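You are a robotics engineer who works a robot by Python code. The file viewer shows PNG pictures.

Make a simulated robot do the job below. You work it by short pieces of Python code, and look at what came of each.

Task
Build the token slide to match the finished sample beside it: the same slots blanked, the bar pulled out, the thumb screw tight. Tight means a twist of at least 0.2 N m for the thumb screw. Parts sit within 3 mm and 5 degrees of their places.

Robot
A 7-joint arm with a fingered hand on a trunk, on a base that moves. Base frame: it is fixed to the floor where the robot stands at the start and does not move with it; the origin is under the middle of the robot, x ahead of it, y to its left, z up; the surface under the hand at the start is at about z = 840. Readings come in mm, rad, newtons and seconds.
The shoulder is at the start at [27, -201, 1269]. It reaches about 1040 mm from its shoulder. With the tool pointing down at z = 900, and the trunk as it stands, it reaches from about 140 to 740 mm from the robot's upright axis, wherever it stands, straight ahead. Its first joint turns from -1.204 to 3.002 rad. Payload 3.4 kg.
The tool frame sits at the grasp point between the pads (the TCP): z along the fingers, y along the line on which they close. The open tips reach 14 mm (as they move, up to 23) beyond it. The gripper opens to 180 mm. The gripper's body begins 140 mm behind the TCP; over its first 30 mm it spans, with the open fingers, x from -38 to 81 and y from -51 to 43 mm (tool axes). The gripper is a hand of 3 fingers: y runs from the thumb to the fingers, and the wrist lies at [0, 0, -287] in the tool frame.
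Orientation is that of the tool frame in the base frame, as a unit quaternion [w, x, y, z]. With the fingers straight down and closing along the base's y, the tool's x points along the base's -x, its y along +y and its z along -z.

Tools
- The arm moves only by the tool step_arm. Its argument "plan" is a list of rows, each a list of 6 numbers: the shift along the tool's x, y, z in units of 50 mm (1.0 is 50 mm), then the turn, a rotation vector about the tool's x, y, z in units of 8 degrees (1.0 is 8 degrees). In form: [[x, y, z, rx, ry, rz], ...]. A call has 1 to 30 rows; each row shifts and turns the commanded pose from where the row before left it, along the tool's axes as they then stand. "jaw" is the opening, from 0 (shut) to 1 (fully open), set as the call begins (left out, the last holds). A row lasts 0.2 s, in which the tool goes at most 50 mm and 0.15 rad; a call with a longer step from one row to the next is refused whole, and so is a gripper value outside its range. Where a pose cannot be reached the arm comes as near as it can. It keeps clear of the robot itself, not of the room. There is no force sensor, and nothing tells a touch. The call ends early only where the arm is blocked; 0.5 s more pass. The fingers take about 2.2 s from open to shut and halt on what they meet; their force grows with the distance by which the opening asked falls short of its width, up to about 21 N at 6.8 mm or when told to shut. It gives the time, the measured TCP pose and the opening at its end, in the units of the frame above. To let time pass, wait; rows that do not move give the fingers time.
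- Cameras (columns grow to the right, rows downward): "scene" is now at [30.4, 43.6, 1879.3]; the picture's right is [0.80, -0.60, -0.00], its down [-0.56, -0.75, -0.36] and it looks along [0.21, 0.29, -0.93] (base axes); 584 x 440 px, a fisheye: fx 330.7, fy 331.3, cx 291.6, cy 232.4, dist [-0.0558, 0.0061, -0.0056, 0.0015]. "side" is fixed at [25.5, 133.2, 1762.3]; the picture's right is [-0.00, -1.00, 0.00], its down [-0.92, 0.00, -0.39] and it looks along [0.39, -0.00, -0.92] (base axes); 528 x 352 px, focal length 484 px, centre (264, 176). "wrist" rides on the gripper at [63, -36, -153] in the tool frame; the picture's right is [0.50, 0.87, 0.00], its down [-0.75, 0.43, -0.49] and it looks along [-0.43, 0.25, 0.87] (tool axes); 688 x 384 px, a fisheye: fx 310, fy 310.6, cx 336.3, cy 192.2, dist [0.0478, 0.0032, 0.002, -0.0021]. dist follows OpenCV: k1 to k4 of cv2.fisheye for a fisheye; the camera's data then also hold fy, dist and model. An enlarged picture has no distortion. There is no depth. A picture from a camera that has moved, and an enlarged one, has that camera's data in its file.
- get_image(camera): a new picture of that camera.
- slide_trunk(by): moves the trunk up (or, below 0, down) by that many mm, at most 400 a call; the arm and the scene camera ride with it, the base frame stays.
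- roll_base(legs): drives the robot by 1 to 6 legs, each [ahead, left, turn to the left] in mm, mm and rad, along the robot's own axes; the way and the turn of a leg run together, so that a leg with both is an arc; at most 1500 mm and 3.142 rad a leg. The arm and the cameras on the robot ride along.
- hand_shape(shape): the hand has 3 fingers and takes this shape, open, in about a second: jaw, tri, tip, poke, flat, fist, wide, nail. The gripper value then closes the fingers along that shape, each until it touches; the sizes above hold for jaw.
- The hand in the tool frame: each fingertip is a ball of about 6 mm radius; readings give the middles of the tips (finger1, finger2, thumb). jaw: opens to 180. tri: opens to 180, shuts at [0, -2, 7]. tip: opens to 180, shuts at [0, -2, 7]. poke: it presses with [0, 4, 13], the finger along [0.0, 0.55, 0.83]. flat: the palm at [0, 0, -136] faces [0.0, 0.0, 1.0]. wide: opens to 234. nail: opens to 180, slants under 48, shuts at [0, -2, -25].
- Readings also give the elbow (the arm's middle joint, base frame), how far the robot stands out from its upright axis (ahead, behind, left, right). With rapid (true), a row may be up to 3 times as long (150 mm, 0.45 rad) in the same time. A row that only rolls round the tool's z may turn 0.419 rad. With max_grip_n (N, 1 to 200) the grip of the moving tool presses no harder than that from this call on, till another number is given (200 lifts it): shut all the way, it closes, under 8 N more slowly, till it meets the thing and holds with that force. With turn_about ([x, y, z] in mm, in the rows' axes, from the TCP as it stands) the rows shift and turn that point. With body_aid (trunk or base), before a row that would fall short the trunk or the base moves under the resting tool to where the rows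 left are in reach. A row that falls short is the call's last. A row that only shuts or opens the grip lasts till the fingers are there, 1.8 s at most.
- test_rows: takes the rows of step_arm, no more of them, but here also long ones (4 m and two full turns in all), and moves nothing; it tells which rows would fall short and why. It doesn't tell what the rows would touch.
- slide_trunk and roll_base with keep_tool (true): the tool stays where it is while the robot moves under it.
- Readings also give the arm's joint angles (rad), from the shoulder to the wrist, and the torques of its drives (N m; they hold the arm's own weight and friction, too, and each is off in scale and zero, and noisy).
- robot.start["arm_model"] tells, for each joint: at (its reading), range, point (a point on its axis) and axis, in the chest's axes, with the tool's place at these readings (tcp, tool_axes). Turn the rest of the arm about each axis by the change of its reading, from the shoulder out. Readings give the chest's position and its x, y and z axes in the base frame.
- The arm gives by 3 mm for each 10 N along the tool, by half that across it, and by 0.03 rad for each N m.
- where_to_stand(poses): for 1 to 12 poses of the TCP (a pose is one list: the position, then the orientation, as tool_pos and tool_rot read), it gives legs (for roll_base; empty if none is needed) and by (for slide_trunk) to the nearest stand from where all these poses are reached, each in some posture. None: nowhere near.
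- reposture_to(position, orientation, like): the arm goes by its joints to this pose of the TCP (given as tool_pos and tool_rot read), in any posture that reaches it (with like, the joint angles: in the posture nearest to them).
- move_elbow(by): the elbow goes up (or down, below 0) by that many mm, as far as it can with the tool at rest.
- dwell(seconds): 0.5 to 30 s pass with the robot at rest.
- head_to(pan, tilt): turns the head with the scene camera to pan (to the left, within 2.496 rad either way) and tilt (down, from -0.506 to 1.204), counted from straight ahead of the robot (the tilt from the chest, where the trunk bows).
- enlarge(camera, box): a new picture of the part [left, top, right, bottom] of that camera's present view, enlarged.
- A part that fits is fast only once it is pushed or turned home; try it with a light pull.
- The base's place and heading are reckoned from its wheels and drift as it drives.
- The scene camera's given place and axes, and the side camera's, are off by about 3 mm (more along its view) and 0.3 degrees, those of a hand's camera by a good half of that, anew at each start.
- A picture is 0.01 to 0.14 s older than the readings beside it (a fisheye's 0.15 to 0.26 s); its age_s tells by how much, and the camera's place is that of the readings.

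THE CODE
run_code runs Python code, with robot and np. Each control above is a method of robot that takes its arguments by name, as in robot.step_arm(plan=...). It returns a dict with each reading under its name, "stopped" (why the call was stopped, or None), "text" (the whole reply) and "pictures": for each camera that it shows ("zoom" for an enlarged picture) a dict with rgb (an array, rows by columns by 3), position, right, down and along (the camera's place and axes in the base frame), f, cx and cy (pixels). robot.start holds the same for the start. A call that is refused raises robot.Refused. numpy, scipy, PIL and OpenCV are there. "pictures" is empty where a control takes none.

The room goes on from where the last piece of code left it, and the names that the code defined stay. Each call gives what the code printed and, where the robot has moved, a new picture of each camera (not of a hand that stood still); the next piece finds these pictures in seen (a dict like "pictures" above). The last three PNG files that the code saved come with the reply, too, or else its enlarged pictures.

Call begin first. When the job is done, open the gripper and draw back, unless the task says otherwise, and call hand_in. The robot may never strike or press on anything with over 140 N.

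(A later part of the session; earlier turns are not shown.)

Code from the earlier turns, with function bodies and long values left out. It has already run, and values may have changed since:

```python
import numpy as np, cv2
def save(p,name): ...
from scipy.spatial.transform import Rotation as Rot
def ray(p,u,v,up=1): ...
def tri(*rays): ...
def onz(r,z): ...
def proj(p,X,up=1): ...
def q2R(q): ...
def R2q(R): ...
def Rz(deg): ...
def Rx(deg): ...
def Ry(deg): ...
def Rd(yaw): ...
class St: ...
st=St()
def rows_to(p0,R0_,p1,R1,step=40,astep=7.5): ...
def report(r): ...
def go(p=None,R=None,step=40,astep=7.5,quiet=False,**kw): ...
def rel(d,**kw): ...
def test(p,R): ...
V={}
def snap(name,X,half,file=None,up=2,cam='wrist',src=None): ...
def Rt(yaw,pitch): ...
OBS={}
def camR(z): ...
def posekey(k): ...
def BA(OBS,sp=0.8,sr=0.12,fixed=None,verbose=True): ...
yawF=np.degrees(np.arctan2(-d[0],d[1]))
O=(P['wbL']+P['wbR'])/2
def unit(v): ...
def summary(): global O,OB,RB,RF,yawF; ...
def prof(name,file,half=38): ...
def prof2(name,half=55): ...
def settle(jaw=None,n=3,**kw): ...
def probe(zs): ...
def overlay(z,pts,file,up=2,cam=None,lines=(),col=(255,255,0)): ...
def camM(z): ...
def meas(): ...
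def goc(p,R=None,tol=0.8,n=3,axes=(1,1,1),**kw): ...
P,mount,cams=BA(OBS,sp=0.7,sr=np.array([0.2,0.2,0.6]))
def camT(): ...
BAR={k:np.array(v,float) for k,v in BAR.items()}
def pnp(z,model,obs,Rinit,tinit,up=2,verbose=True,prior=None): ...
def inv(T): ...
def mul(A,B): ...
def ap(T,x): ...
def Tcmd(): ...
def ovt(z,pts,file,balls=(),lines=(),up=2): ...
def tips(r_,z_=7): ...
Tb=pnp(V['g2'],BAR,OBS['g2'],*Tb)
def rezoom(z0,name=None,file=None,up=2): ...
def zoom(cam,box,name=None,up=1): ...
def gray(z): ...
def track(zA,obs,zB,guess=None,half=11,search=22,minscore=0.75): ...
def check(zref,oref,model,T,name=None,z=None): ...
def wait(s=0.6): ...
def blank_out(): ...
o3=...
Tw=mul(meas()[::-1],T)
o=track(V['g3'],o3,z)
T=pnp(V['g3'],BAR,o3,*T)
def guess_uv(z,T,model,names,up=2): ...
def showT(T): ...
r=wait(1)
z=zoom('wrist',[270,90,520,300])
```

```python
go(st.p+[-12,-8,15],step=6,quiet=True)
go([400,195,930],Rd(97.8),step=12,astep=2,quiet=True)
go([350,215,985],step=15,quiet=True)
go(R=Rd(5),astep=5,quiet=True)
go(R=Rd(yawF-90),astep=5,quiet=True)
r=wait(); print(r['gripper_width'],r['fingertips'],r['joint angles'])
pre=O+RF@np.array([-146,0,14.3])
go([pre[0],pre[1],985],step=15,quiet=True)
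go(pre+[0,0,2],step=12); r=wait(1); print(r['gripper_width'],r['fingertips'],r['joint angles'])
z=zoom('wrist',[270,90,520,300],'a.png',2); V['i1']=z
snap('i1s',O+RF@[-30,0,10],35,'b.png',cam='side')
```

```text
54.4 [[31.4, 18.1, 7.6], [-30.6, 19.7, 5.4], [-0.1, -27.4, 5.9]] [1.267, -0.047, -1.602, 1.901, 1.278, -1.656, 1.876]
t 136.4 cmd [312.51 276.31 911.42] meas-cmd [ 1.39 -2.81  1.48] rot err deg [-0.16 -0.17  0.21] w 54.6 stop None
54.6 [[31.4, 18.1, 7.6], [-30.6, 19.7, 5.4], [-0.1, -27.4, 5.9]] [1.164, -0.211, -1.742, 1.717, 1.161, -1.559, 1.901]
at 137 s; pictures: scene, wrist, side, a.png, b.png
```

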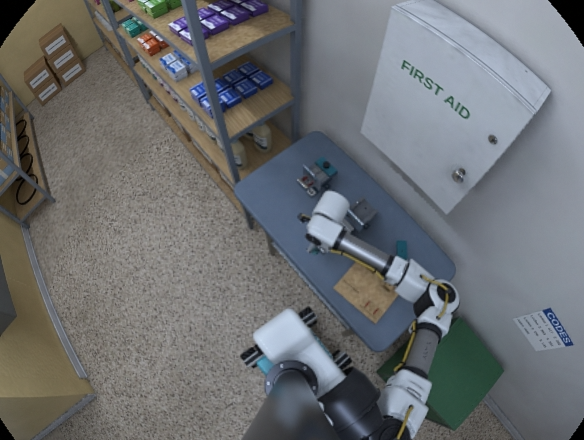

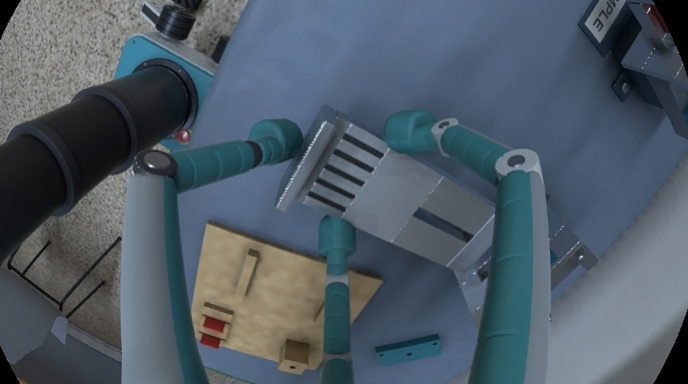

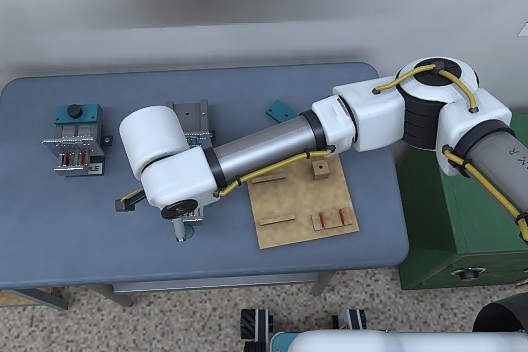

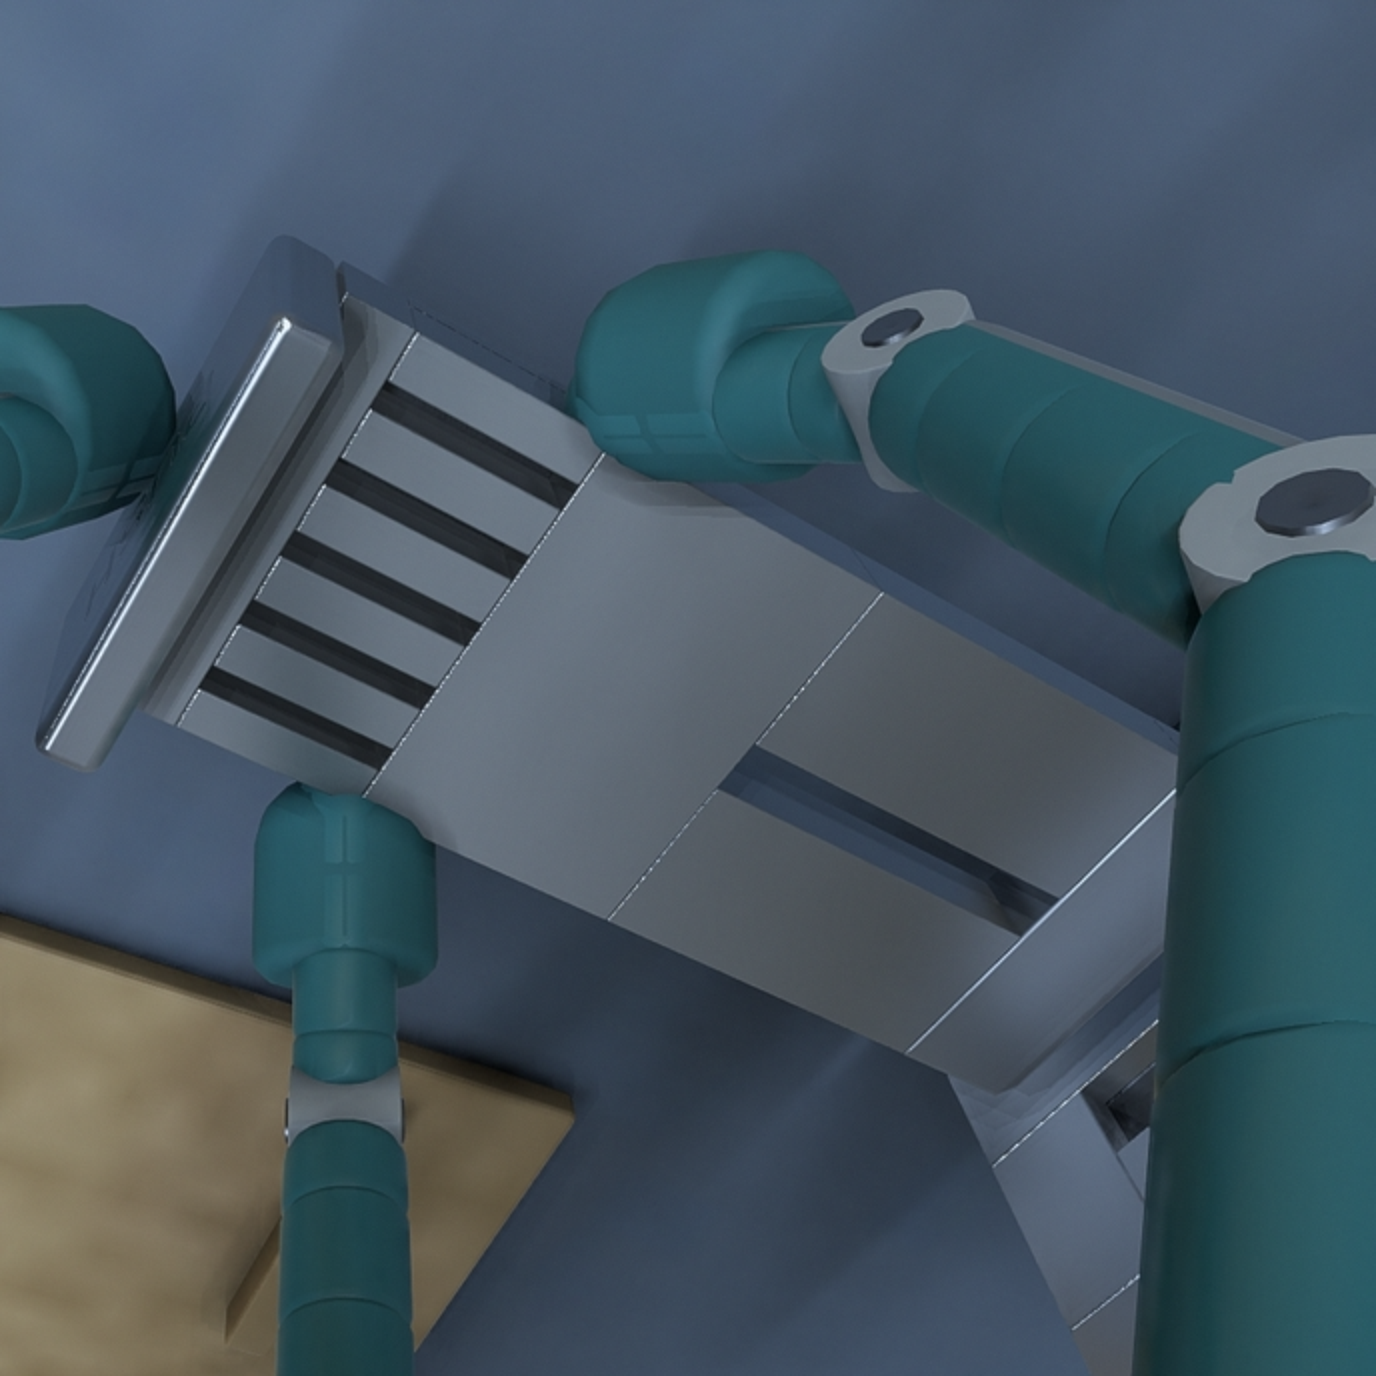

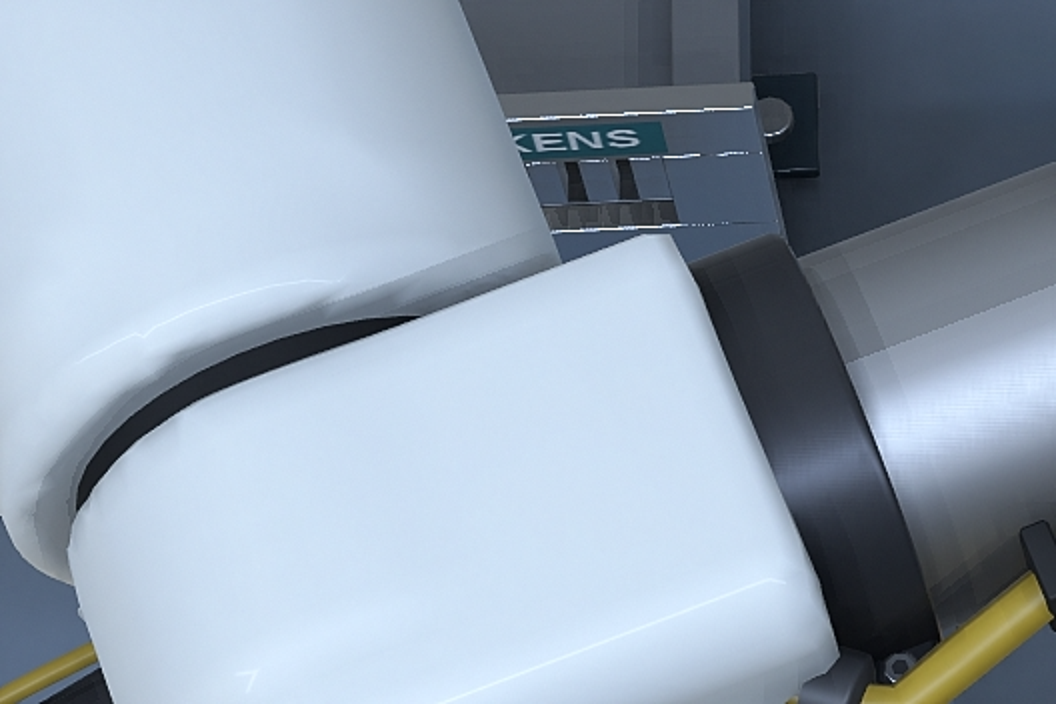

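```python
oi1=dict(s5R=(346,295),s4R=(418,334),s3R=(604,455),s2R=(884,594),s4L=(177,726),s3L=(362,796),s2L=(609,919),s1L=(906,1053),g2R=(755,745),g2L=(719,790),g1R=(1058,898),g1L=(1021,935))
Tb=pnp(V['i1'],BAR,oi1,*T); showT(Tb)
print([ap(inv(Tb),t) for t in st.last['fingertips']])
FR=dict(ptfL=(0,47.7,47.4),ptfR=(0,-47.7,47.4),ptbL=(6,47.7,47.4),ptbR=(6,-47.7,47.4),wbL=(0,28.6,0),wbR=(0,-28.6,0),wtL=(0,28.6,12.9),wtR=(0,-28.6,12.9),slL=(0,47.7,0),slR=(0,-47.7,0),shL=(0,47.7,29.9),shR=(0,-47.7,29.9),pinL=(63.1,35.1,19.2),pinR=(63.1,-35.1,19.2),hole=(75.5,0,0),rLo=(100.1,42,12.3),rRo=(100.1,-42,12.3),rLi=(100.1,28.6,12.3),rRi=(100.1,-28.6,12.3),fbL=(100.1,28.6,0),fbR=(100.1,-28.6,0),lbL=(-.4,30,32.1),lbR=(-.4,-30,32.1),ltL=(-.4,30,45.2),ltR=(-.4,-30,45.2))
FR={k:np.array(v,float) for k,v in FR.items()}
for n in FR:
    if n in P: print(n,RF.T@(P[n]-O)-FR[n],end='; ')
Tf=mul(inv(Tcmd()),(RF,O))
z=zoom('wrist',[440,200,610,350]); V['i1f']=z
ovt(z,{n:ap(Tf,FR[n]) for n in FR},'a.png')
```

```text
pnp rms 3.84 worst s3R 12.0 delta [ 0.2   1.6   2.43  2.35 -0.27 -0.43]
obj in tool: t [-0.32 18.64  3.15] euler [  89.83   -2.21 -179.72]
[array([-0.28, 31.7 , -4.62]), array([  1.05, -30.3 ,  -2.07]), array([-45.9 ,   0.33,  -4.53])]
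ptfL [ 0.07 -0.15  0.16]; ptfR [ 0.13 -0.19 -0.11]; ptbL [-0.31  0.04  0.1 ]; ptbR [-0.54 -0.36  0.06]; wbL [ 0.18  0.02 -0.23]; wbR [-0.18 -0.02  0.23]; wtL [-0.4  -0.53  0.13]; wtR [-0.3   0.05 -0.3 ]; slL [ 0.19 -0.03 -0.31]; slR [ 0.3  -0.14 -0.71]; shL [-0.18 -0.22 -0.08]; shR [ 0.08 -0.21 -0.71]; pinL [ 0.2  -0.37 -0.4 ]; pinR [-0.03 -0.45 -0.44]; hole [ 0.06 -0.37 -0.89]; rLo [-0.09 -0.39 -0.3 ]; rRo [ 0.07 -0.45 -0.65]; rLi [ 0.19 -0.34 -0.56]; rRi [ 0.23 -0.56 -0.81]; fbL [-0.03 -0.49 -0.49]; fbR [ 0.44 -0.46 -1.26]; lbL [-0.17 -0.15  0.19]; lbR [-0.15 -0.19 -0.1 ]; ltL [-0.11 -0.19 -0.1 ]; ltR [-0.43 -0.27  0.06];
at 137 s; pictures: a.png
```

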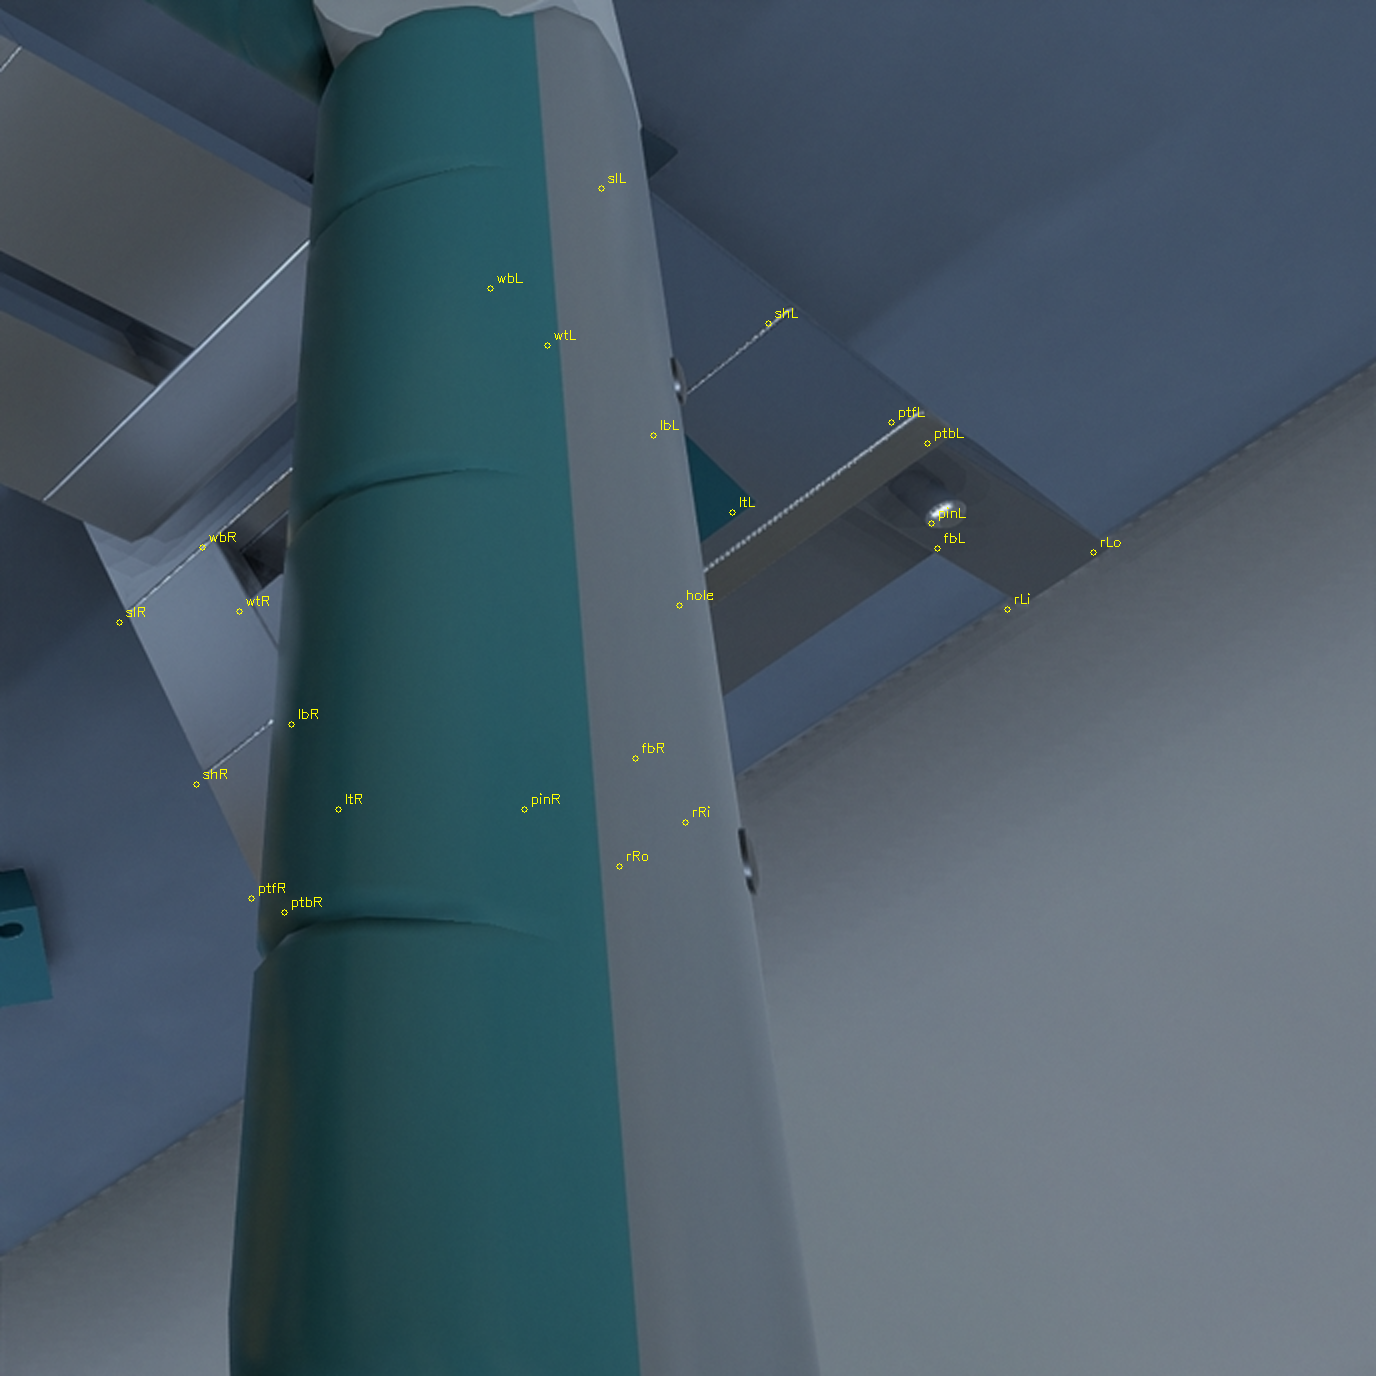

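```python
oi1.pop('s3R'); oi1.pop('s3L')
Tb=pnp(V['i1'],BAR,oi1,*Tb); showT(Tb)
of1=dict(slR=(130,612),wbR=(216,539),wtR=(252,601),shR=(206,772),shL=(791,308),ptfL=(921,412),ltL=(756,502),pinL=(947,517),rLo=(1104,541))
Tf=pnp(V['i1f'],FR,of1,*Tf,prior=[3,3,3,.3,.3,.4])
def relrep(Tb,Tf):
    T=mul(inv(Tf),Tb); print('bar in frame: origin',T[1],'yaw,pitch,roll',Rot.from_matrix(T[0]).as_euler('ZYX',degrees=True),'tail mid',ap(T,[111,0,-6]),'(want y 0, z 6.4)'); return T
relrep(Tb,Tf)
Tw=mul(Tcmd(),Tf); print(Tw[1]-O,np.degrees(Rot.from_matrix(Tw[0]@RF.T).as_rotvec()))
z=zoom('wrist',[435,245,495,305]); V['i1w']=z
pts={n:ap(Tf,FR[n]) for n in FR}; pts.update({n:ap(Tb,BAR[n]) for n in BAR})
ovt(z,pts,'a.png')
```

```text
pnp rms 1.33 worst s5R 3.9 delta [ 0.2  -0.18 -0.48  0.33 -0.14  0.12]
obj in tool: t [-0.04 18.47  2.47] euler [  89.95   -2.54 -179.87]
pnp rms 1.77 worst shR 3.2 delta [2.4  0.42 0.01 0.38 0.13 0.38]
bar in frame: origin [-127.84   -3.43   12.9 ] yaw,pitch,roll [0.42 2.17 0.  ] tail mid [-17.15  -2.61   2.71] (want y 0, z 6.4)
[0.08 2.58 0.1 ] [ 0.11  0.38 -0.38]
at 137 s; pictures: a.png
```

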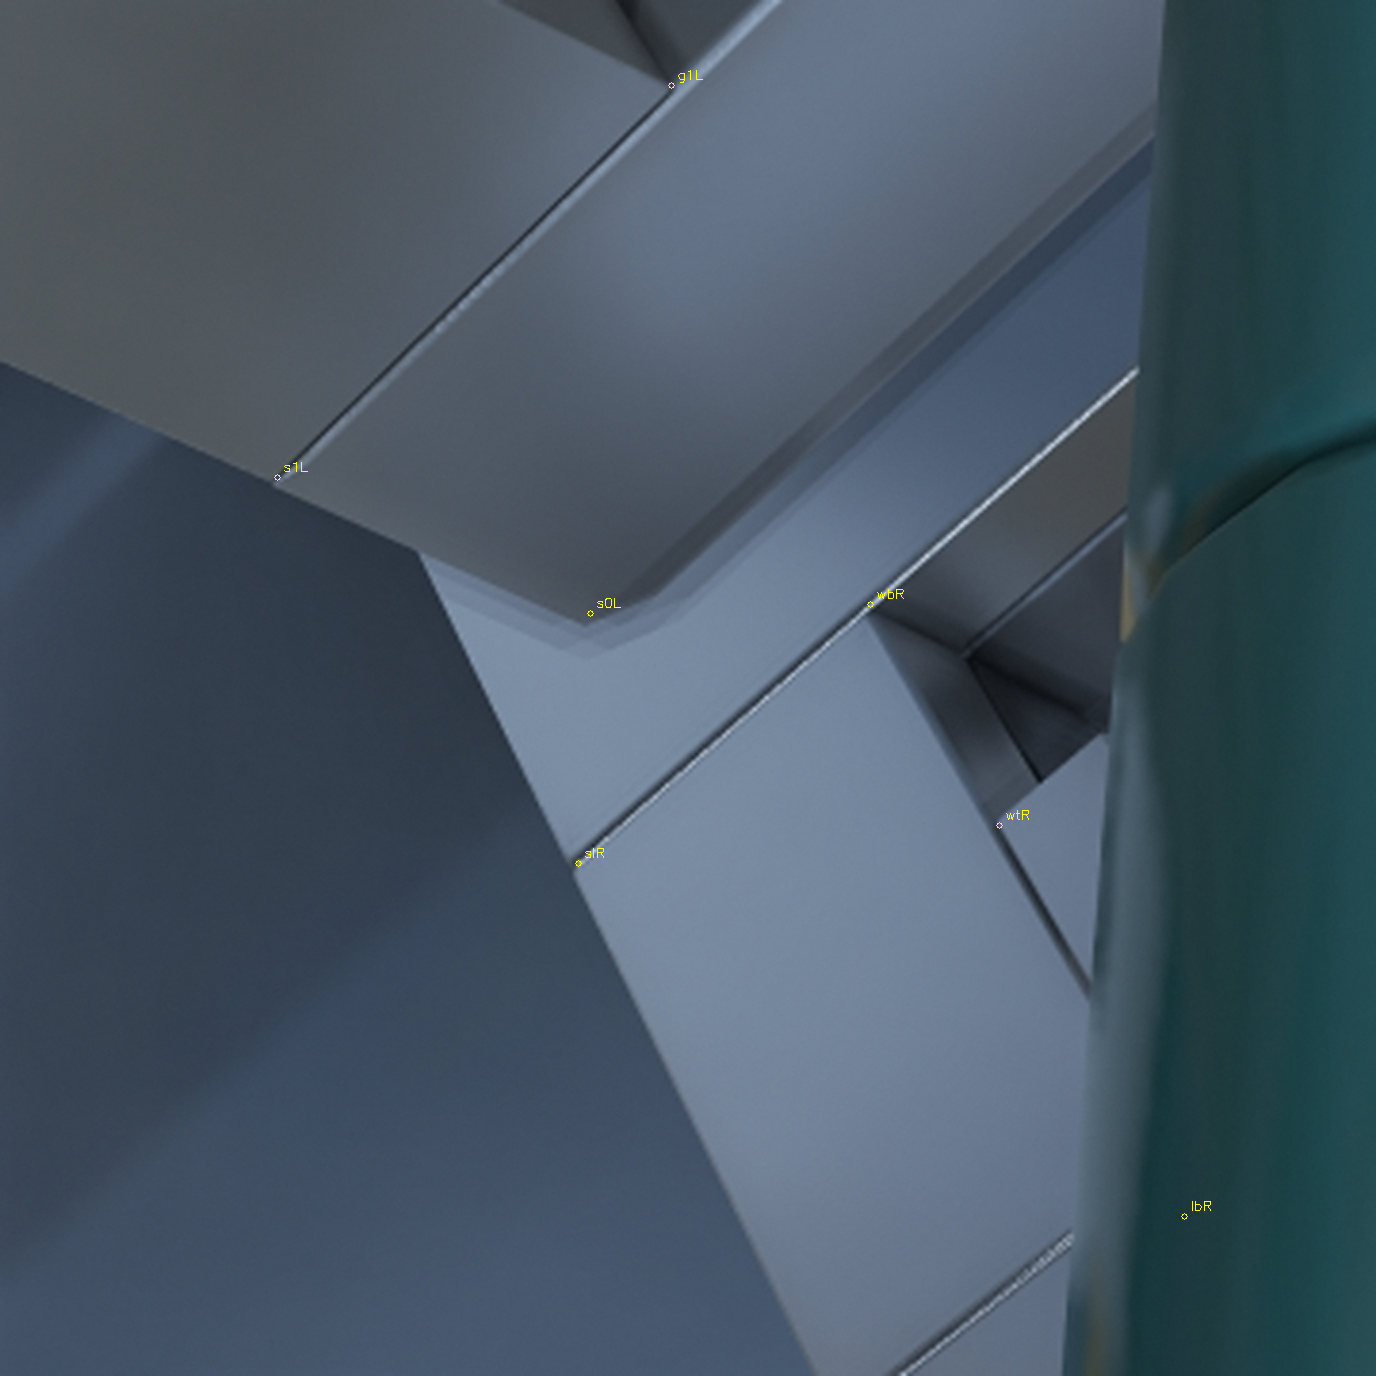

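```python
def servo(Tobj,Tf,Td,gain=1.0,**kw):
    D=mul(mul(Tf,Td),inv(Tobj)); N=mul(Tcmd(),D)
    kw.setdefault('step',5); kw.setdefault('astep',1.5)
    go(N[1],N[0],quiet=True,**kw); return mul(inv(D),Tf)   # predicted frame in tool
def remeasure(zref,oref,model,T,prior=None,search=14,z=None,minscore=0.7):
    z=z or rezoom(zref); o=track(zref,oref,z,guess=guess_uv(z,T,model,oref),search=search,minscore=minscore)
    print('  tracked',len(o),'of',len(oref),end=' ')
    return pnp(z,model,o,*T,prior=prior),z,o
Tf=servo(Tb,Tf,(np.eye(3),np.array([-117,0,12.6]))); wait()
Tb,zb_,ob_=remeasure(V['i1'],oi1,BAR,Tb); showT(Tb)
Tf,zf_,of_=remeasure(V['i1f'],of1,FR,Tf,prior=[2,2,2,.3,.3,.3])
relrep(Tb,Tf)
pts={n:ap(Tf,FR[n]) for n in FR}; pts.update({n:ap(Tb,BAR[n]) for n in BAR})
ovt(zf_,pts,'a.png')
z=rezoom(V['i1w']); ovt(z,pts,'b.png')
```

```text
tracked 9 of 10 pnp rms 4.74 worst s2L 17.9 delta [ 0.2  -0.38 -0.54  0.47  1.16  0.16]
obj in tool: t [ 0.21 18.09  1.77] euler [  90.06   -3.01 -178.7 ]
  tracked 7 of 9 pnp rms 1.73 worst pinL 3.9 delta [ 0.16 -1.   -0.66  0.03  0.2  -0.  ]
bar in frame: origin [-116.37    0.09   12.63] yaw,pitch,roll [-0.12  0.44  0.96] tail mid [-5.42 -0.04  5.79] (want y 0, z 6.4)
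at 139 s; pictures: scene, wrist, side, a.png, b.png
```

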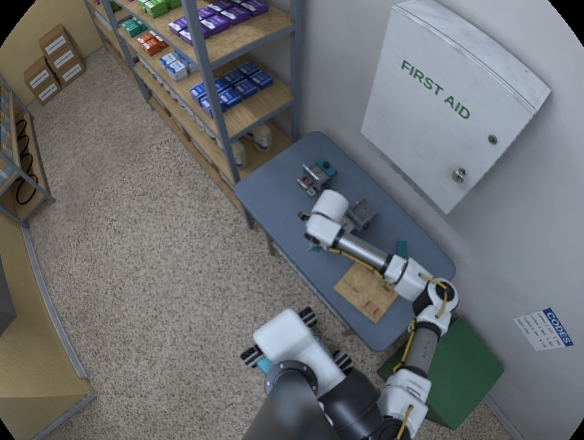

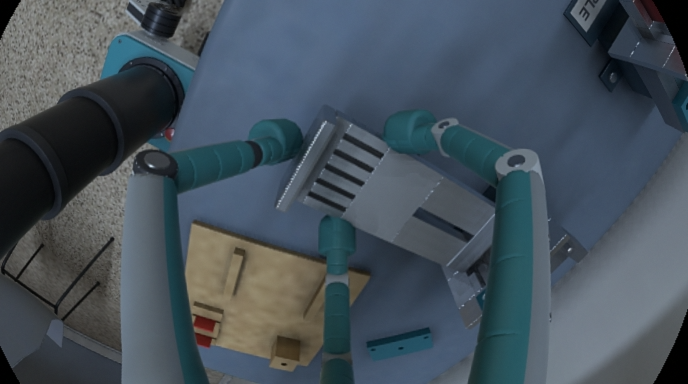

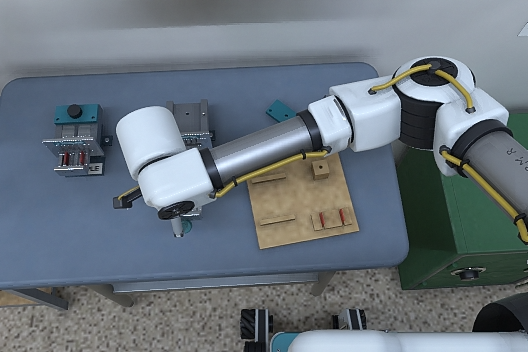

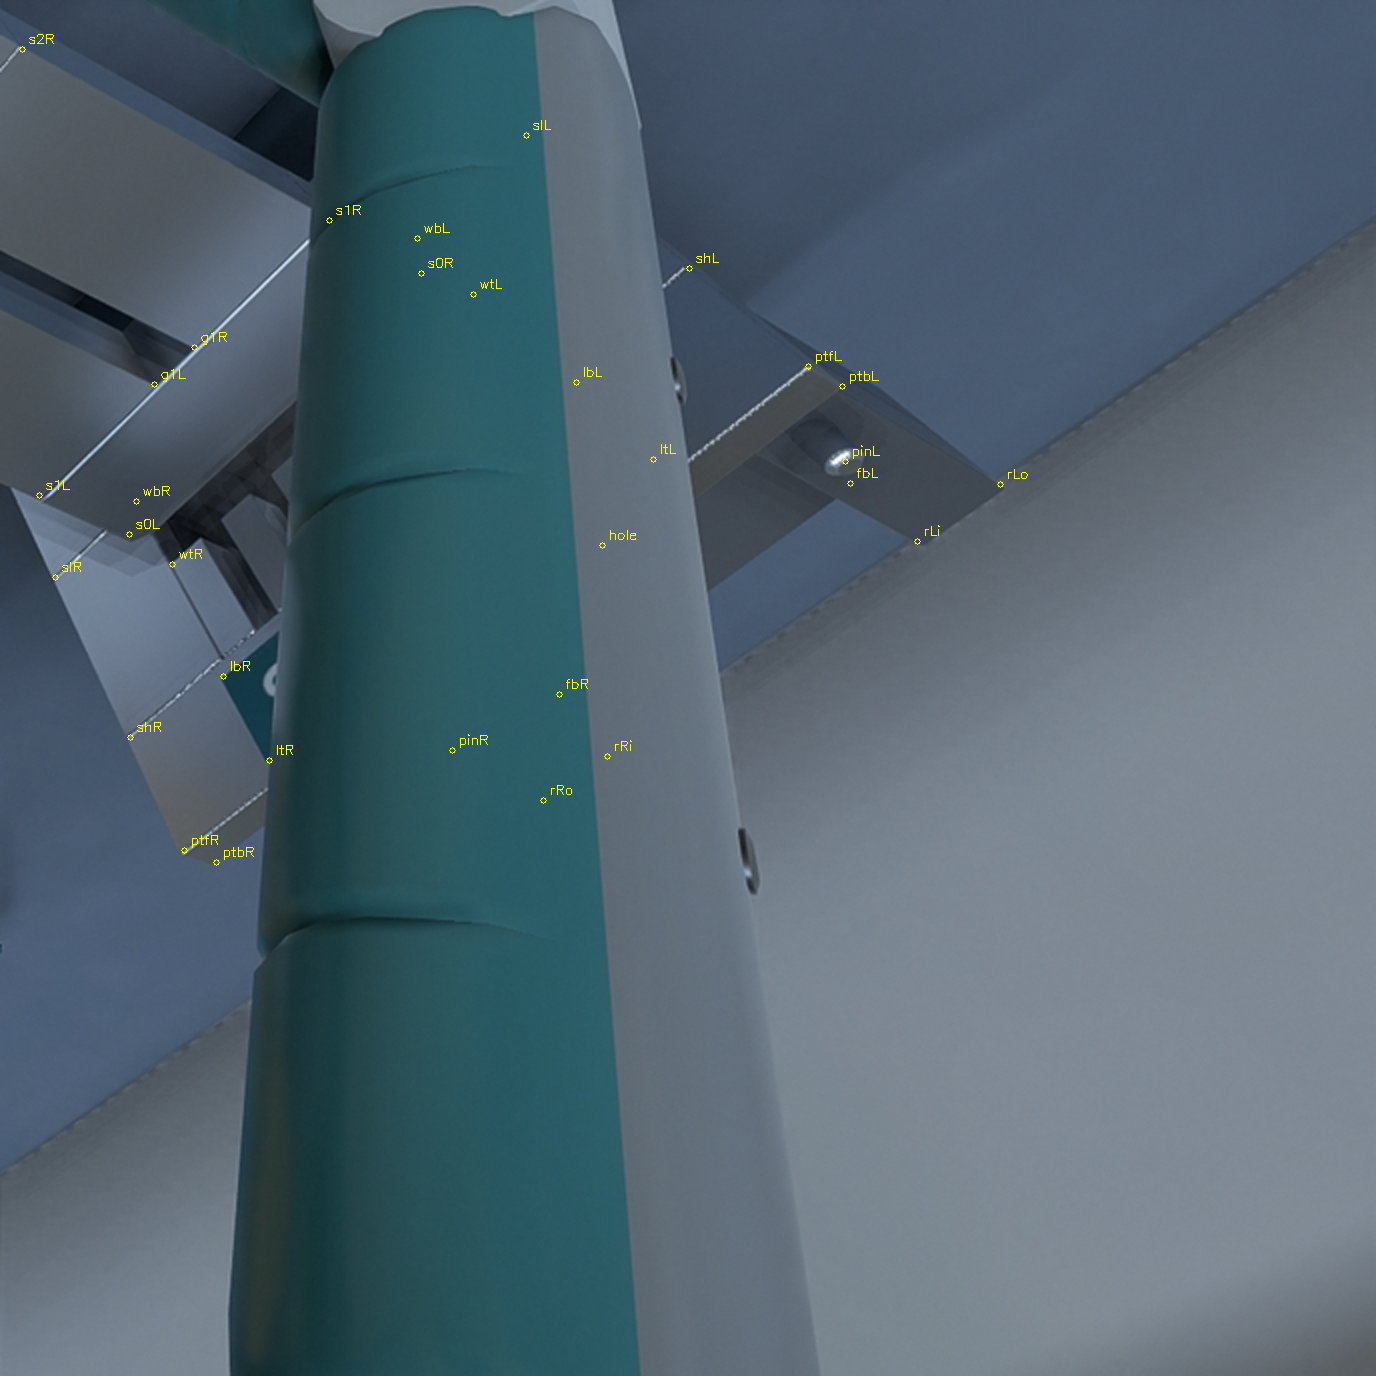

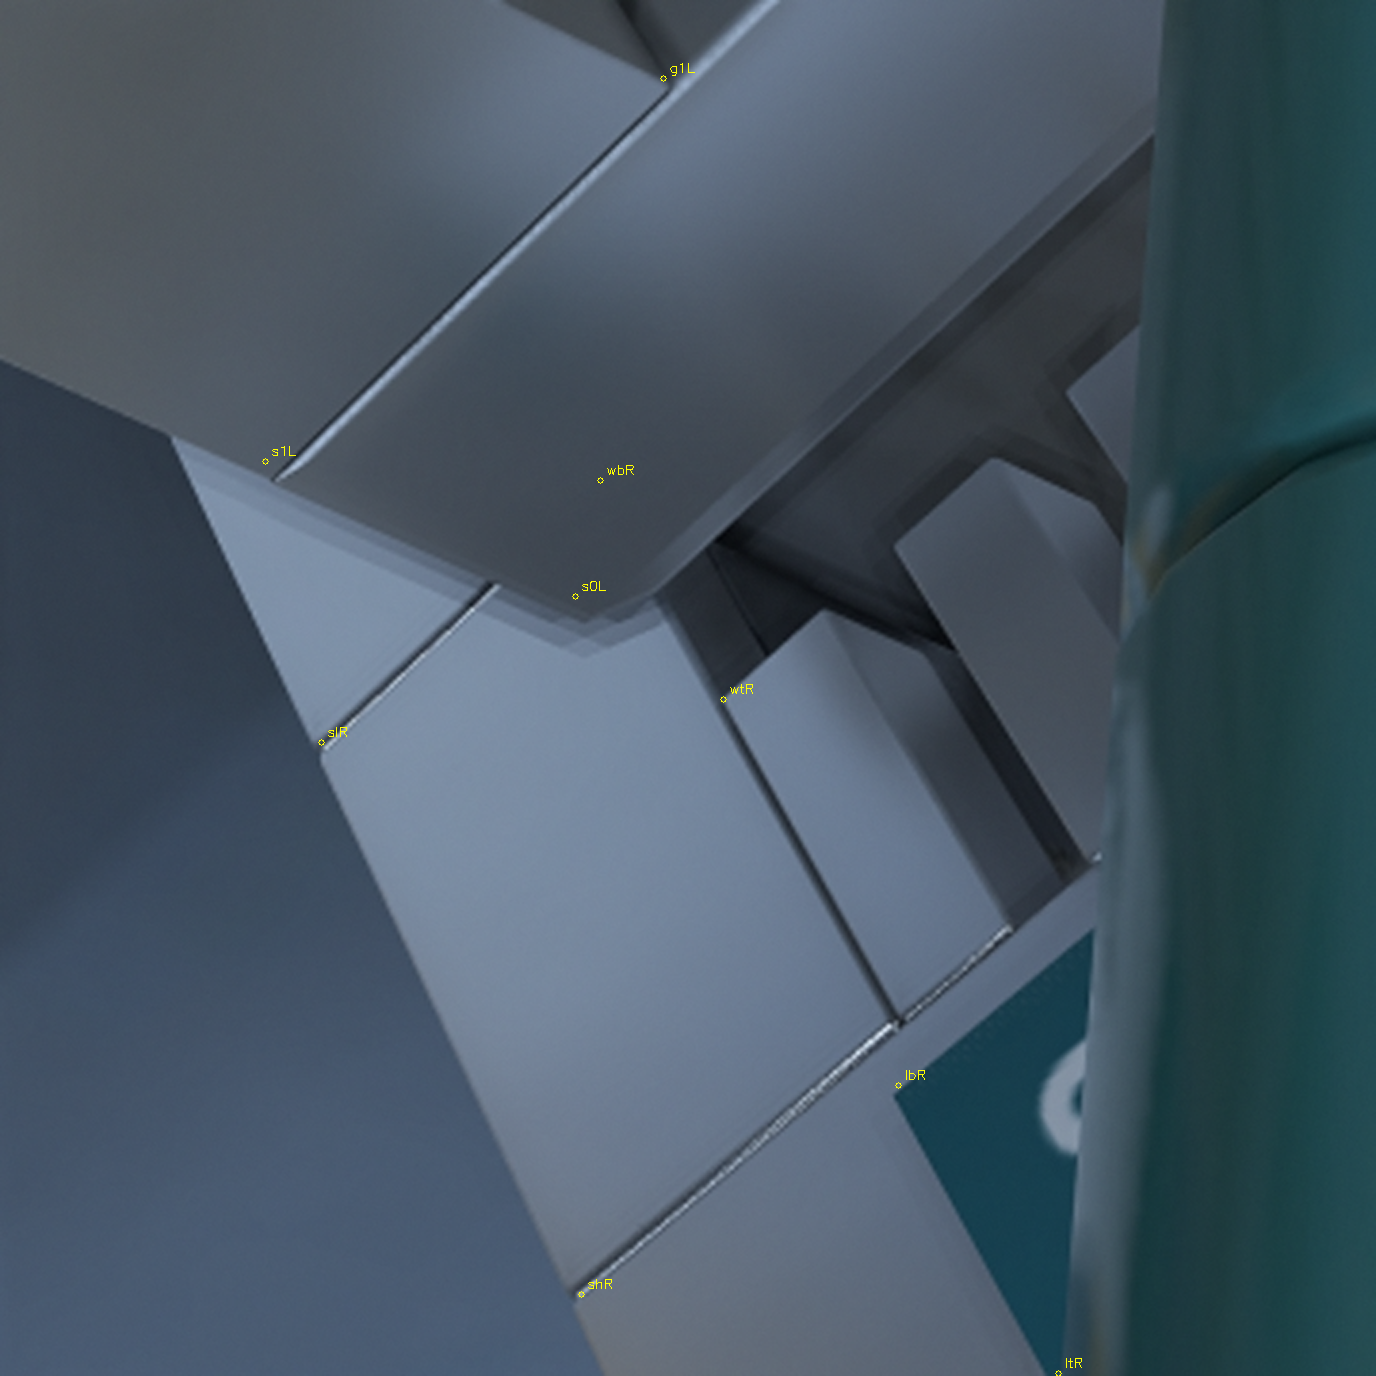

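```python
def remeasure(zref,oref,model,T,prior=None,search=14,z=None,minscore=0.7,verbose=True):
    z=z or rezoom(zref); o=track(zref,oref,z,guess=guess_uv(z,T,model,oref),search=search,minscore=minscore)
    n0=len(o)
    while len(o)>3:
        T1=pnp(z,model,o,*T,prior=prior,verbose=False); g=guess_uv(z,T1,model,o)
        e={n:np.linalg.norm(np.array(g[n])-o[n]) for n in o}; wn=max(e,key=e.get)
        if e[wn]<5: break
        o.pop(wn)
    if verbose: print('  tracked',n0,'kept',len(o),'of',len(oref),end=' ')
    return pnp(z,model,o,*T,prior=prior,verbose=verbose),z,o
Tb=pnp(V['i1'],BAR,oi1,*Tb)
V['i2f']=zf_; of2=dict(slR=(56,579),wtR=(172,564),shR=(129,738),shL=(686,267),ptfL=(809,367),lbR=(222,679),ptfR=(184,854),rLo=(1003,486),pinL=(846,463))
Tf=pnp(zf_,FR,of2,*Tf,prior=[2,2,2,.3,.3,.3]); relrep(Tb,Tf)
Tf=servo(Tb,Tf,(np.eye(3),np.array([-105,0,12.5])),step=3); r=wait(); print(np.array(r['tool_pos'])-st.p,r['joint torques'])
Tb,zb_,ob_=remeasure(V['i1'],oi1,BAR,Tb,prior=[1,1,1,.5,.5,.5]); showT(Tb)
Tf,zf_,of_=remeasure(V['i2f'],of2,FR,Tf,prior=[2,2,2,.3,.3,.3])
relrep(Tb,Tf)
pts={n:ap(Tf,FR[n]) for n in FR}; pts.update({n:ap(Tb,BAR[n]) for n in BAR})
z=rezoom(V['i1w']); ovt(z,pts,'a.png',up=1)
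```

```text
pnp rms 1.33 worst s5R 3.9 delta [-0.19  0.39  0.43 -0.47 -1.16 -0.16]
pnp rms 1.16 worst shL 2.5 delta [ 0.02 -0.36 -0.49 -0.17 -0.09 -0.07]
bar in frame: origin [-115.63   -0.01   11.87] yaw,pitch,roll [-0.08  0.14 -0.11] tail mid [-4.64 -0.18  5.59] (want y 0, z 6.4)
[ 1.25 -1.17  0.6 ] [21.35, -4.49, 9.87, 2.8, -1.22, 0.02, -0.09]
  tracked 9 kept 8 of 10 pnp rms 1.47 worst s5R 4.2 delta [ 0.01 -0.06  0.04  0.41  0.17  0.1 ]
obj in tool: t [ 0.01 18.41  2.35] euler [  90.04   -2.95 -179.69]
  tracked 7 kept 7 of 9 pnp rms 1.05 worst shR 1.8 delta [-0.08 -0.08 -0.48 -0.11 -0.21 -0.1 ]
bar in frame: origin [-104.98    0.4    12.41] yaw,pitch,roll [-0.18  0.52  0.39] tail mid [5.96 0.09 5.4 ] (want y 0, z 6.4)
at 141 s; pictures: scene, wrist, side, a.png
```

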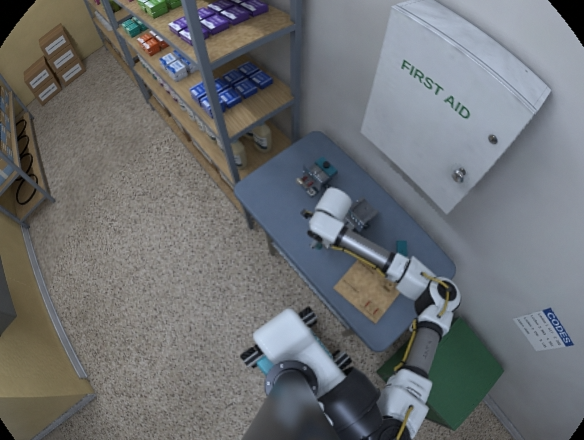

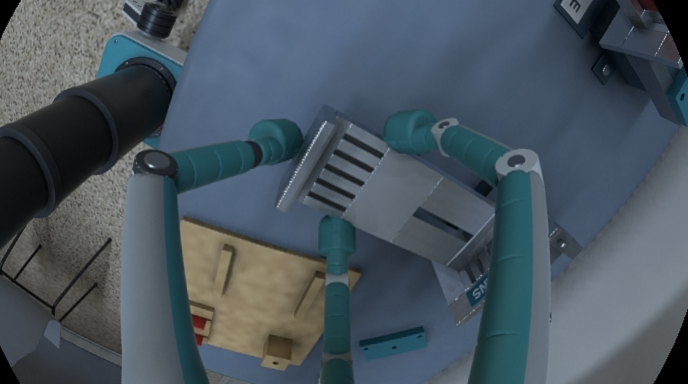

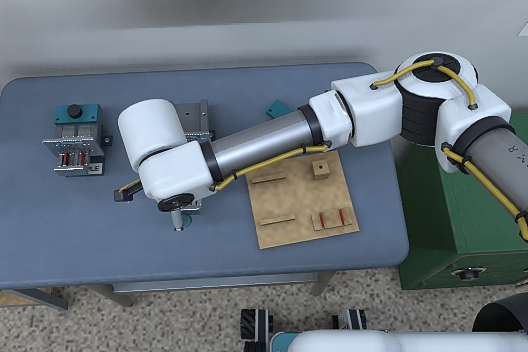

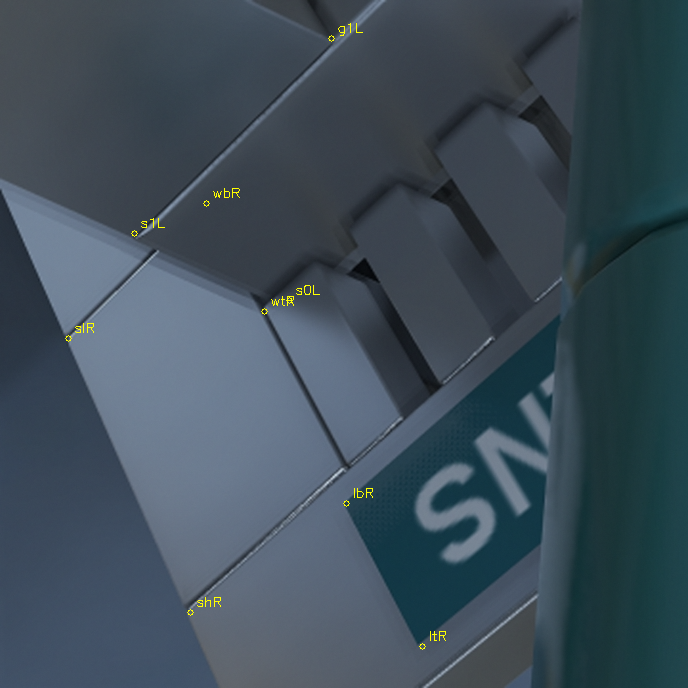

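```python
zr,orf=V['i2f'],of2
xb=-105
for xn in (-85,-65,-45):
    D=(np.eye(3),Tf[0]@np.array([xn-xb,0,0])); N=mul(Tcmd(),D); go(N[1],step=4,quiet=True); Tf=mul(inv(D),Tf); xb=xn
    r=wait(); e=RF.T@(np.array(r['tool_pos'])-st.p); print(xn,'lag',e,r['joint torques'],r['gripper_width'])
    z=rezoom(V['i1']); 
    pts={n:ap(Tf,FR[n]) for n in FR}; pts.update({n:ap(Tb,BAR[n]) for n in BAR})
    if e[0]<-3: break
z=zoom('wrist',[300,110,560,370]); V['i3']=z; ovt(z,pts,'a.png')
```

```text
-85 lag [ 1.   -2.92  0.15] [21.95, -5.36, 10.1, 2.32, -1.38, -0.03, -0.05] 54.6
-65 lag [ 0.53 -1.37 -0.91] [22.25, -5.69, 10.3, 2.37, -1.37, 0.04, 0.01] 54.6
-45 lag [ 1.32 -2.11 -0.57] [22.27, -4.27, 9.83, 2.37, -1.45, 0.03, 0.12] 54.6
at 147 s; pictures: scene, wrist, side, a.png
```

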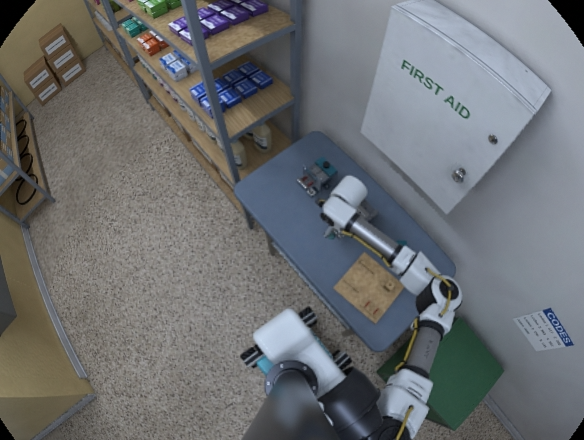

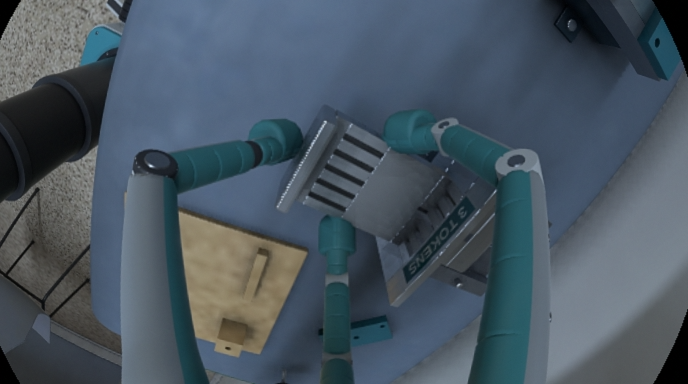

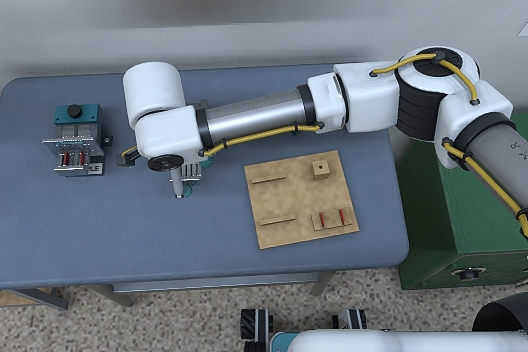

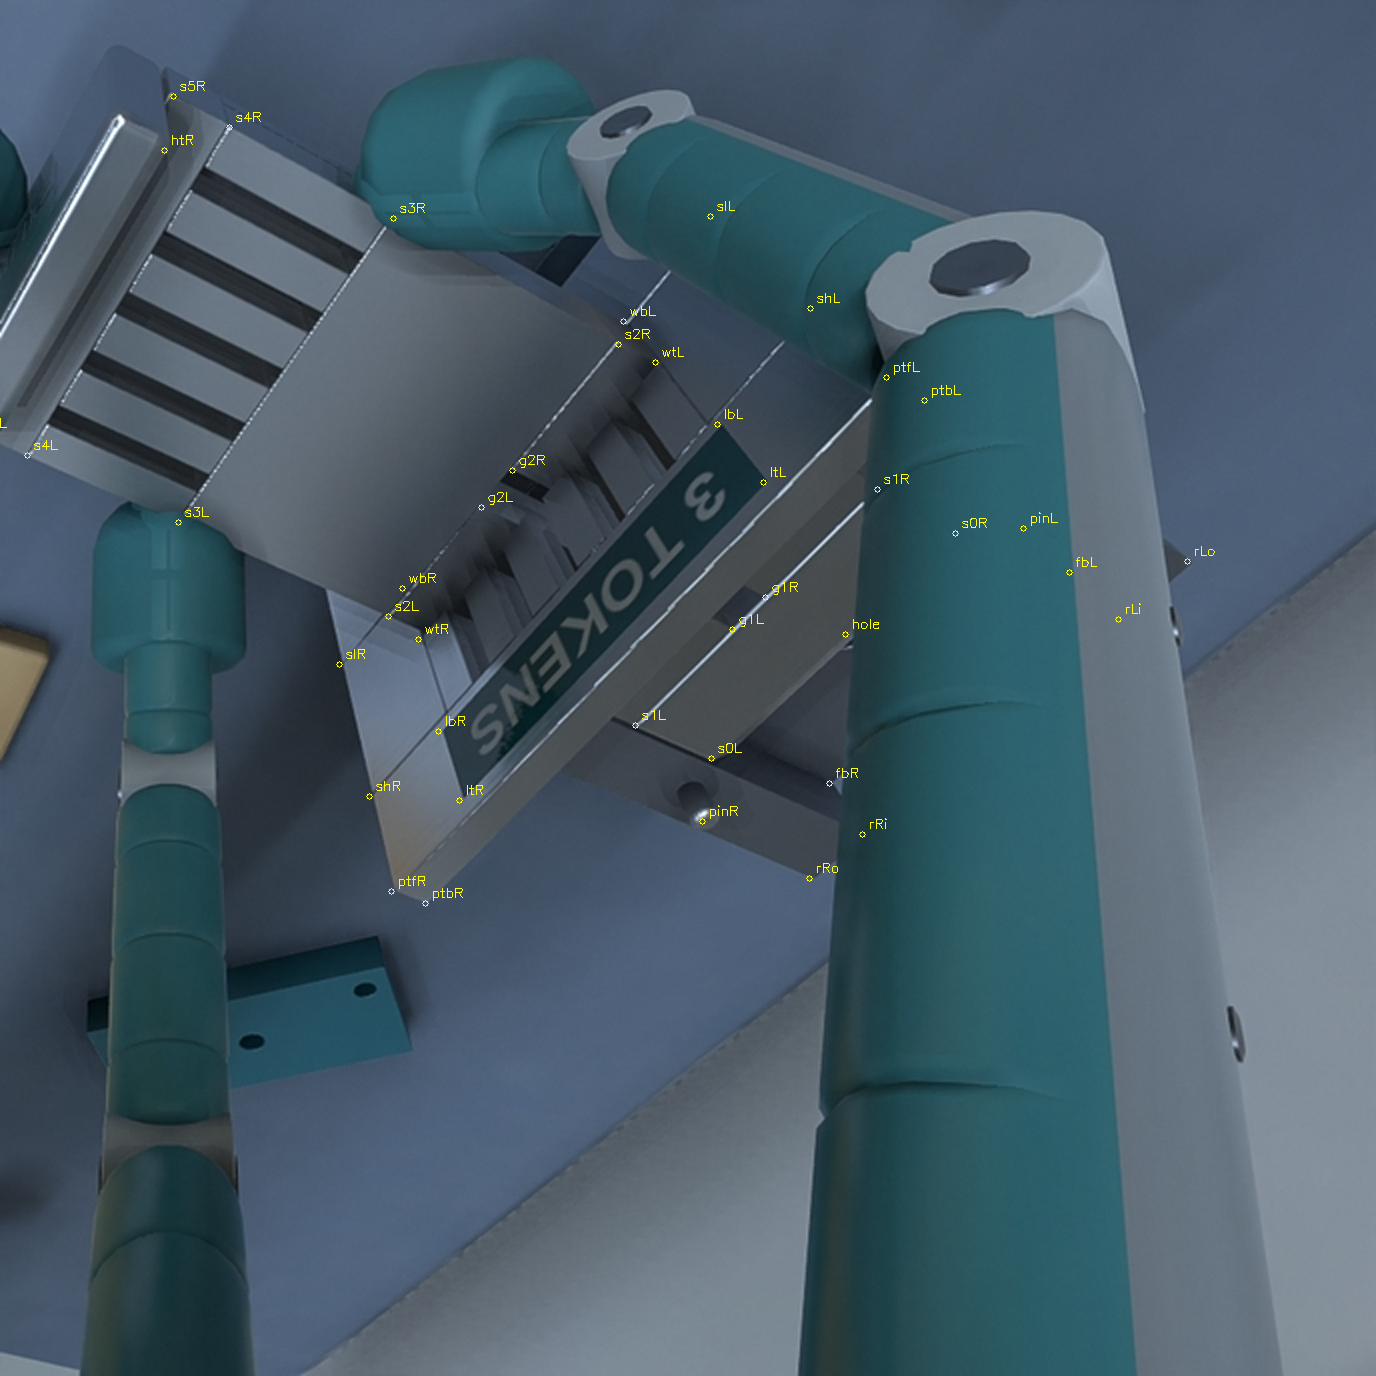

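```python
xn=-24.5
D=(np.eye(3),Tf[0]@np.array([xn-xb,0,0])); N=mul(Tcmd(),D); go(N[1],step=4,quiet=True); Tf=mul(inv(D),Tf); xb=xn
r=wait(); print(RF.T@(np.array(r['tool_pos'])-st.p),r['joint torques'])
r=settle(0.40,8); print(r['gripper_width'],r['fingertips'])
go(st.p+RF@[-2,0,12],step=4,quiet=True)
go(st.p+RF@[-4,0,60],step=12); r=wait(); print(r['stands out'],r['joint angles'])
z=snap('j1',O+RF@[10,0,12],110,'a.png')
```

```text
[ 0.6  -1.48 -0.62] [24.8, -4.21, 9.99, 2.06, -1.8, 0.25, -0.01]
72.2 [[36.7, 21.5, 7.2], [-36.2, 20.6, 7.7], [1.3, -41.8, 6.8]]
t 154.4 cmd [408.02 285.46 982.72] meas-cmd [ 0.68 -2.56  0.78] rot err deg [ 0.08 -0.21 -0.01] w 72.2 stop None
[456.0, 256.0, 366.0, 272.0] [1.297, -0.22, -1.611, 1.569, 1.255, -1.599, 1.735]
at 155 s; pictures: scene, wrist, side, a.png
```

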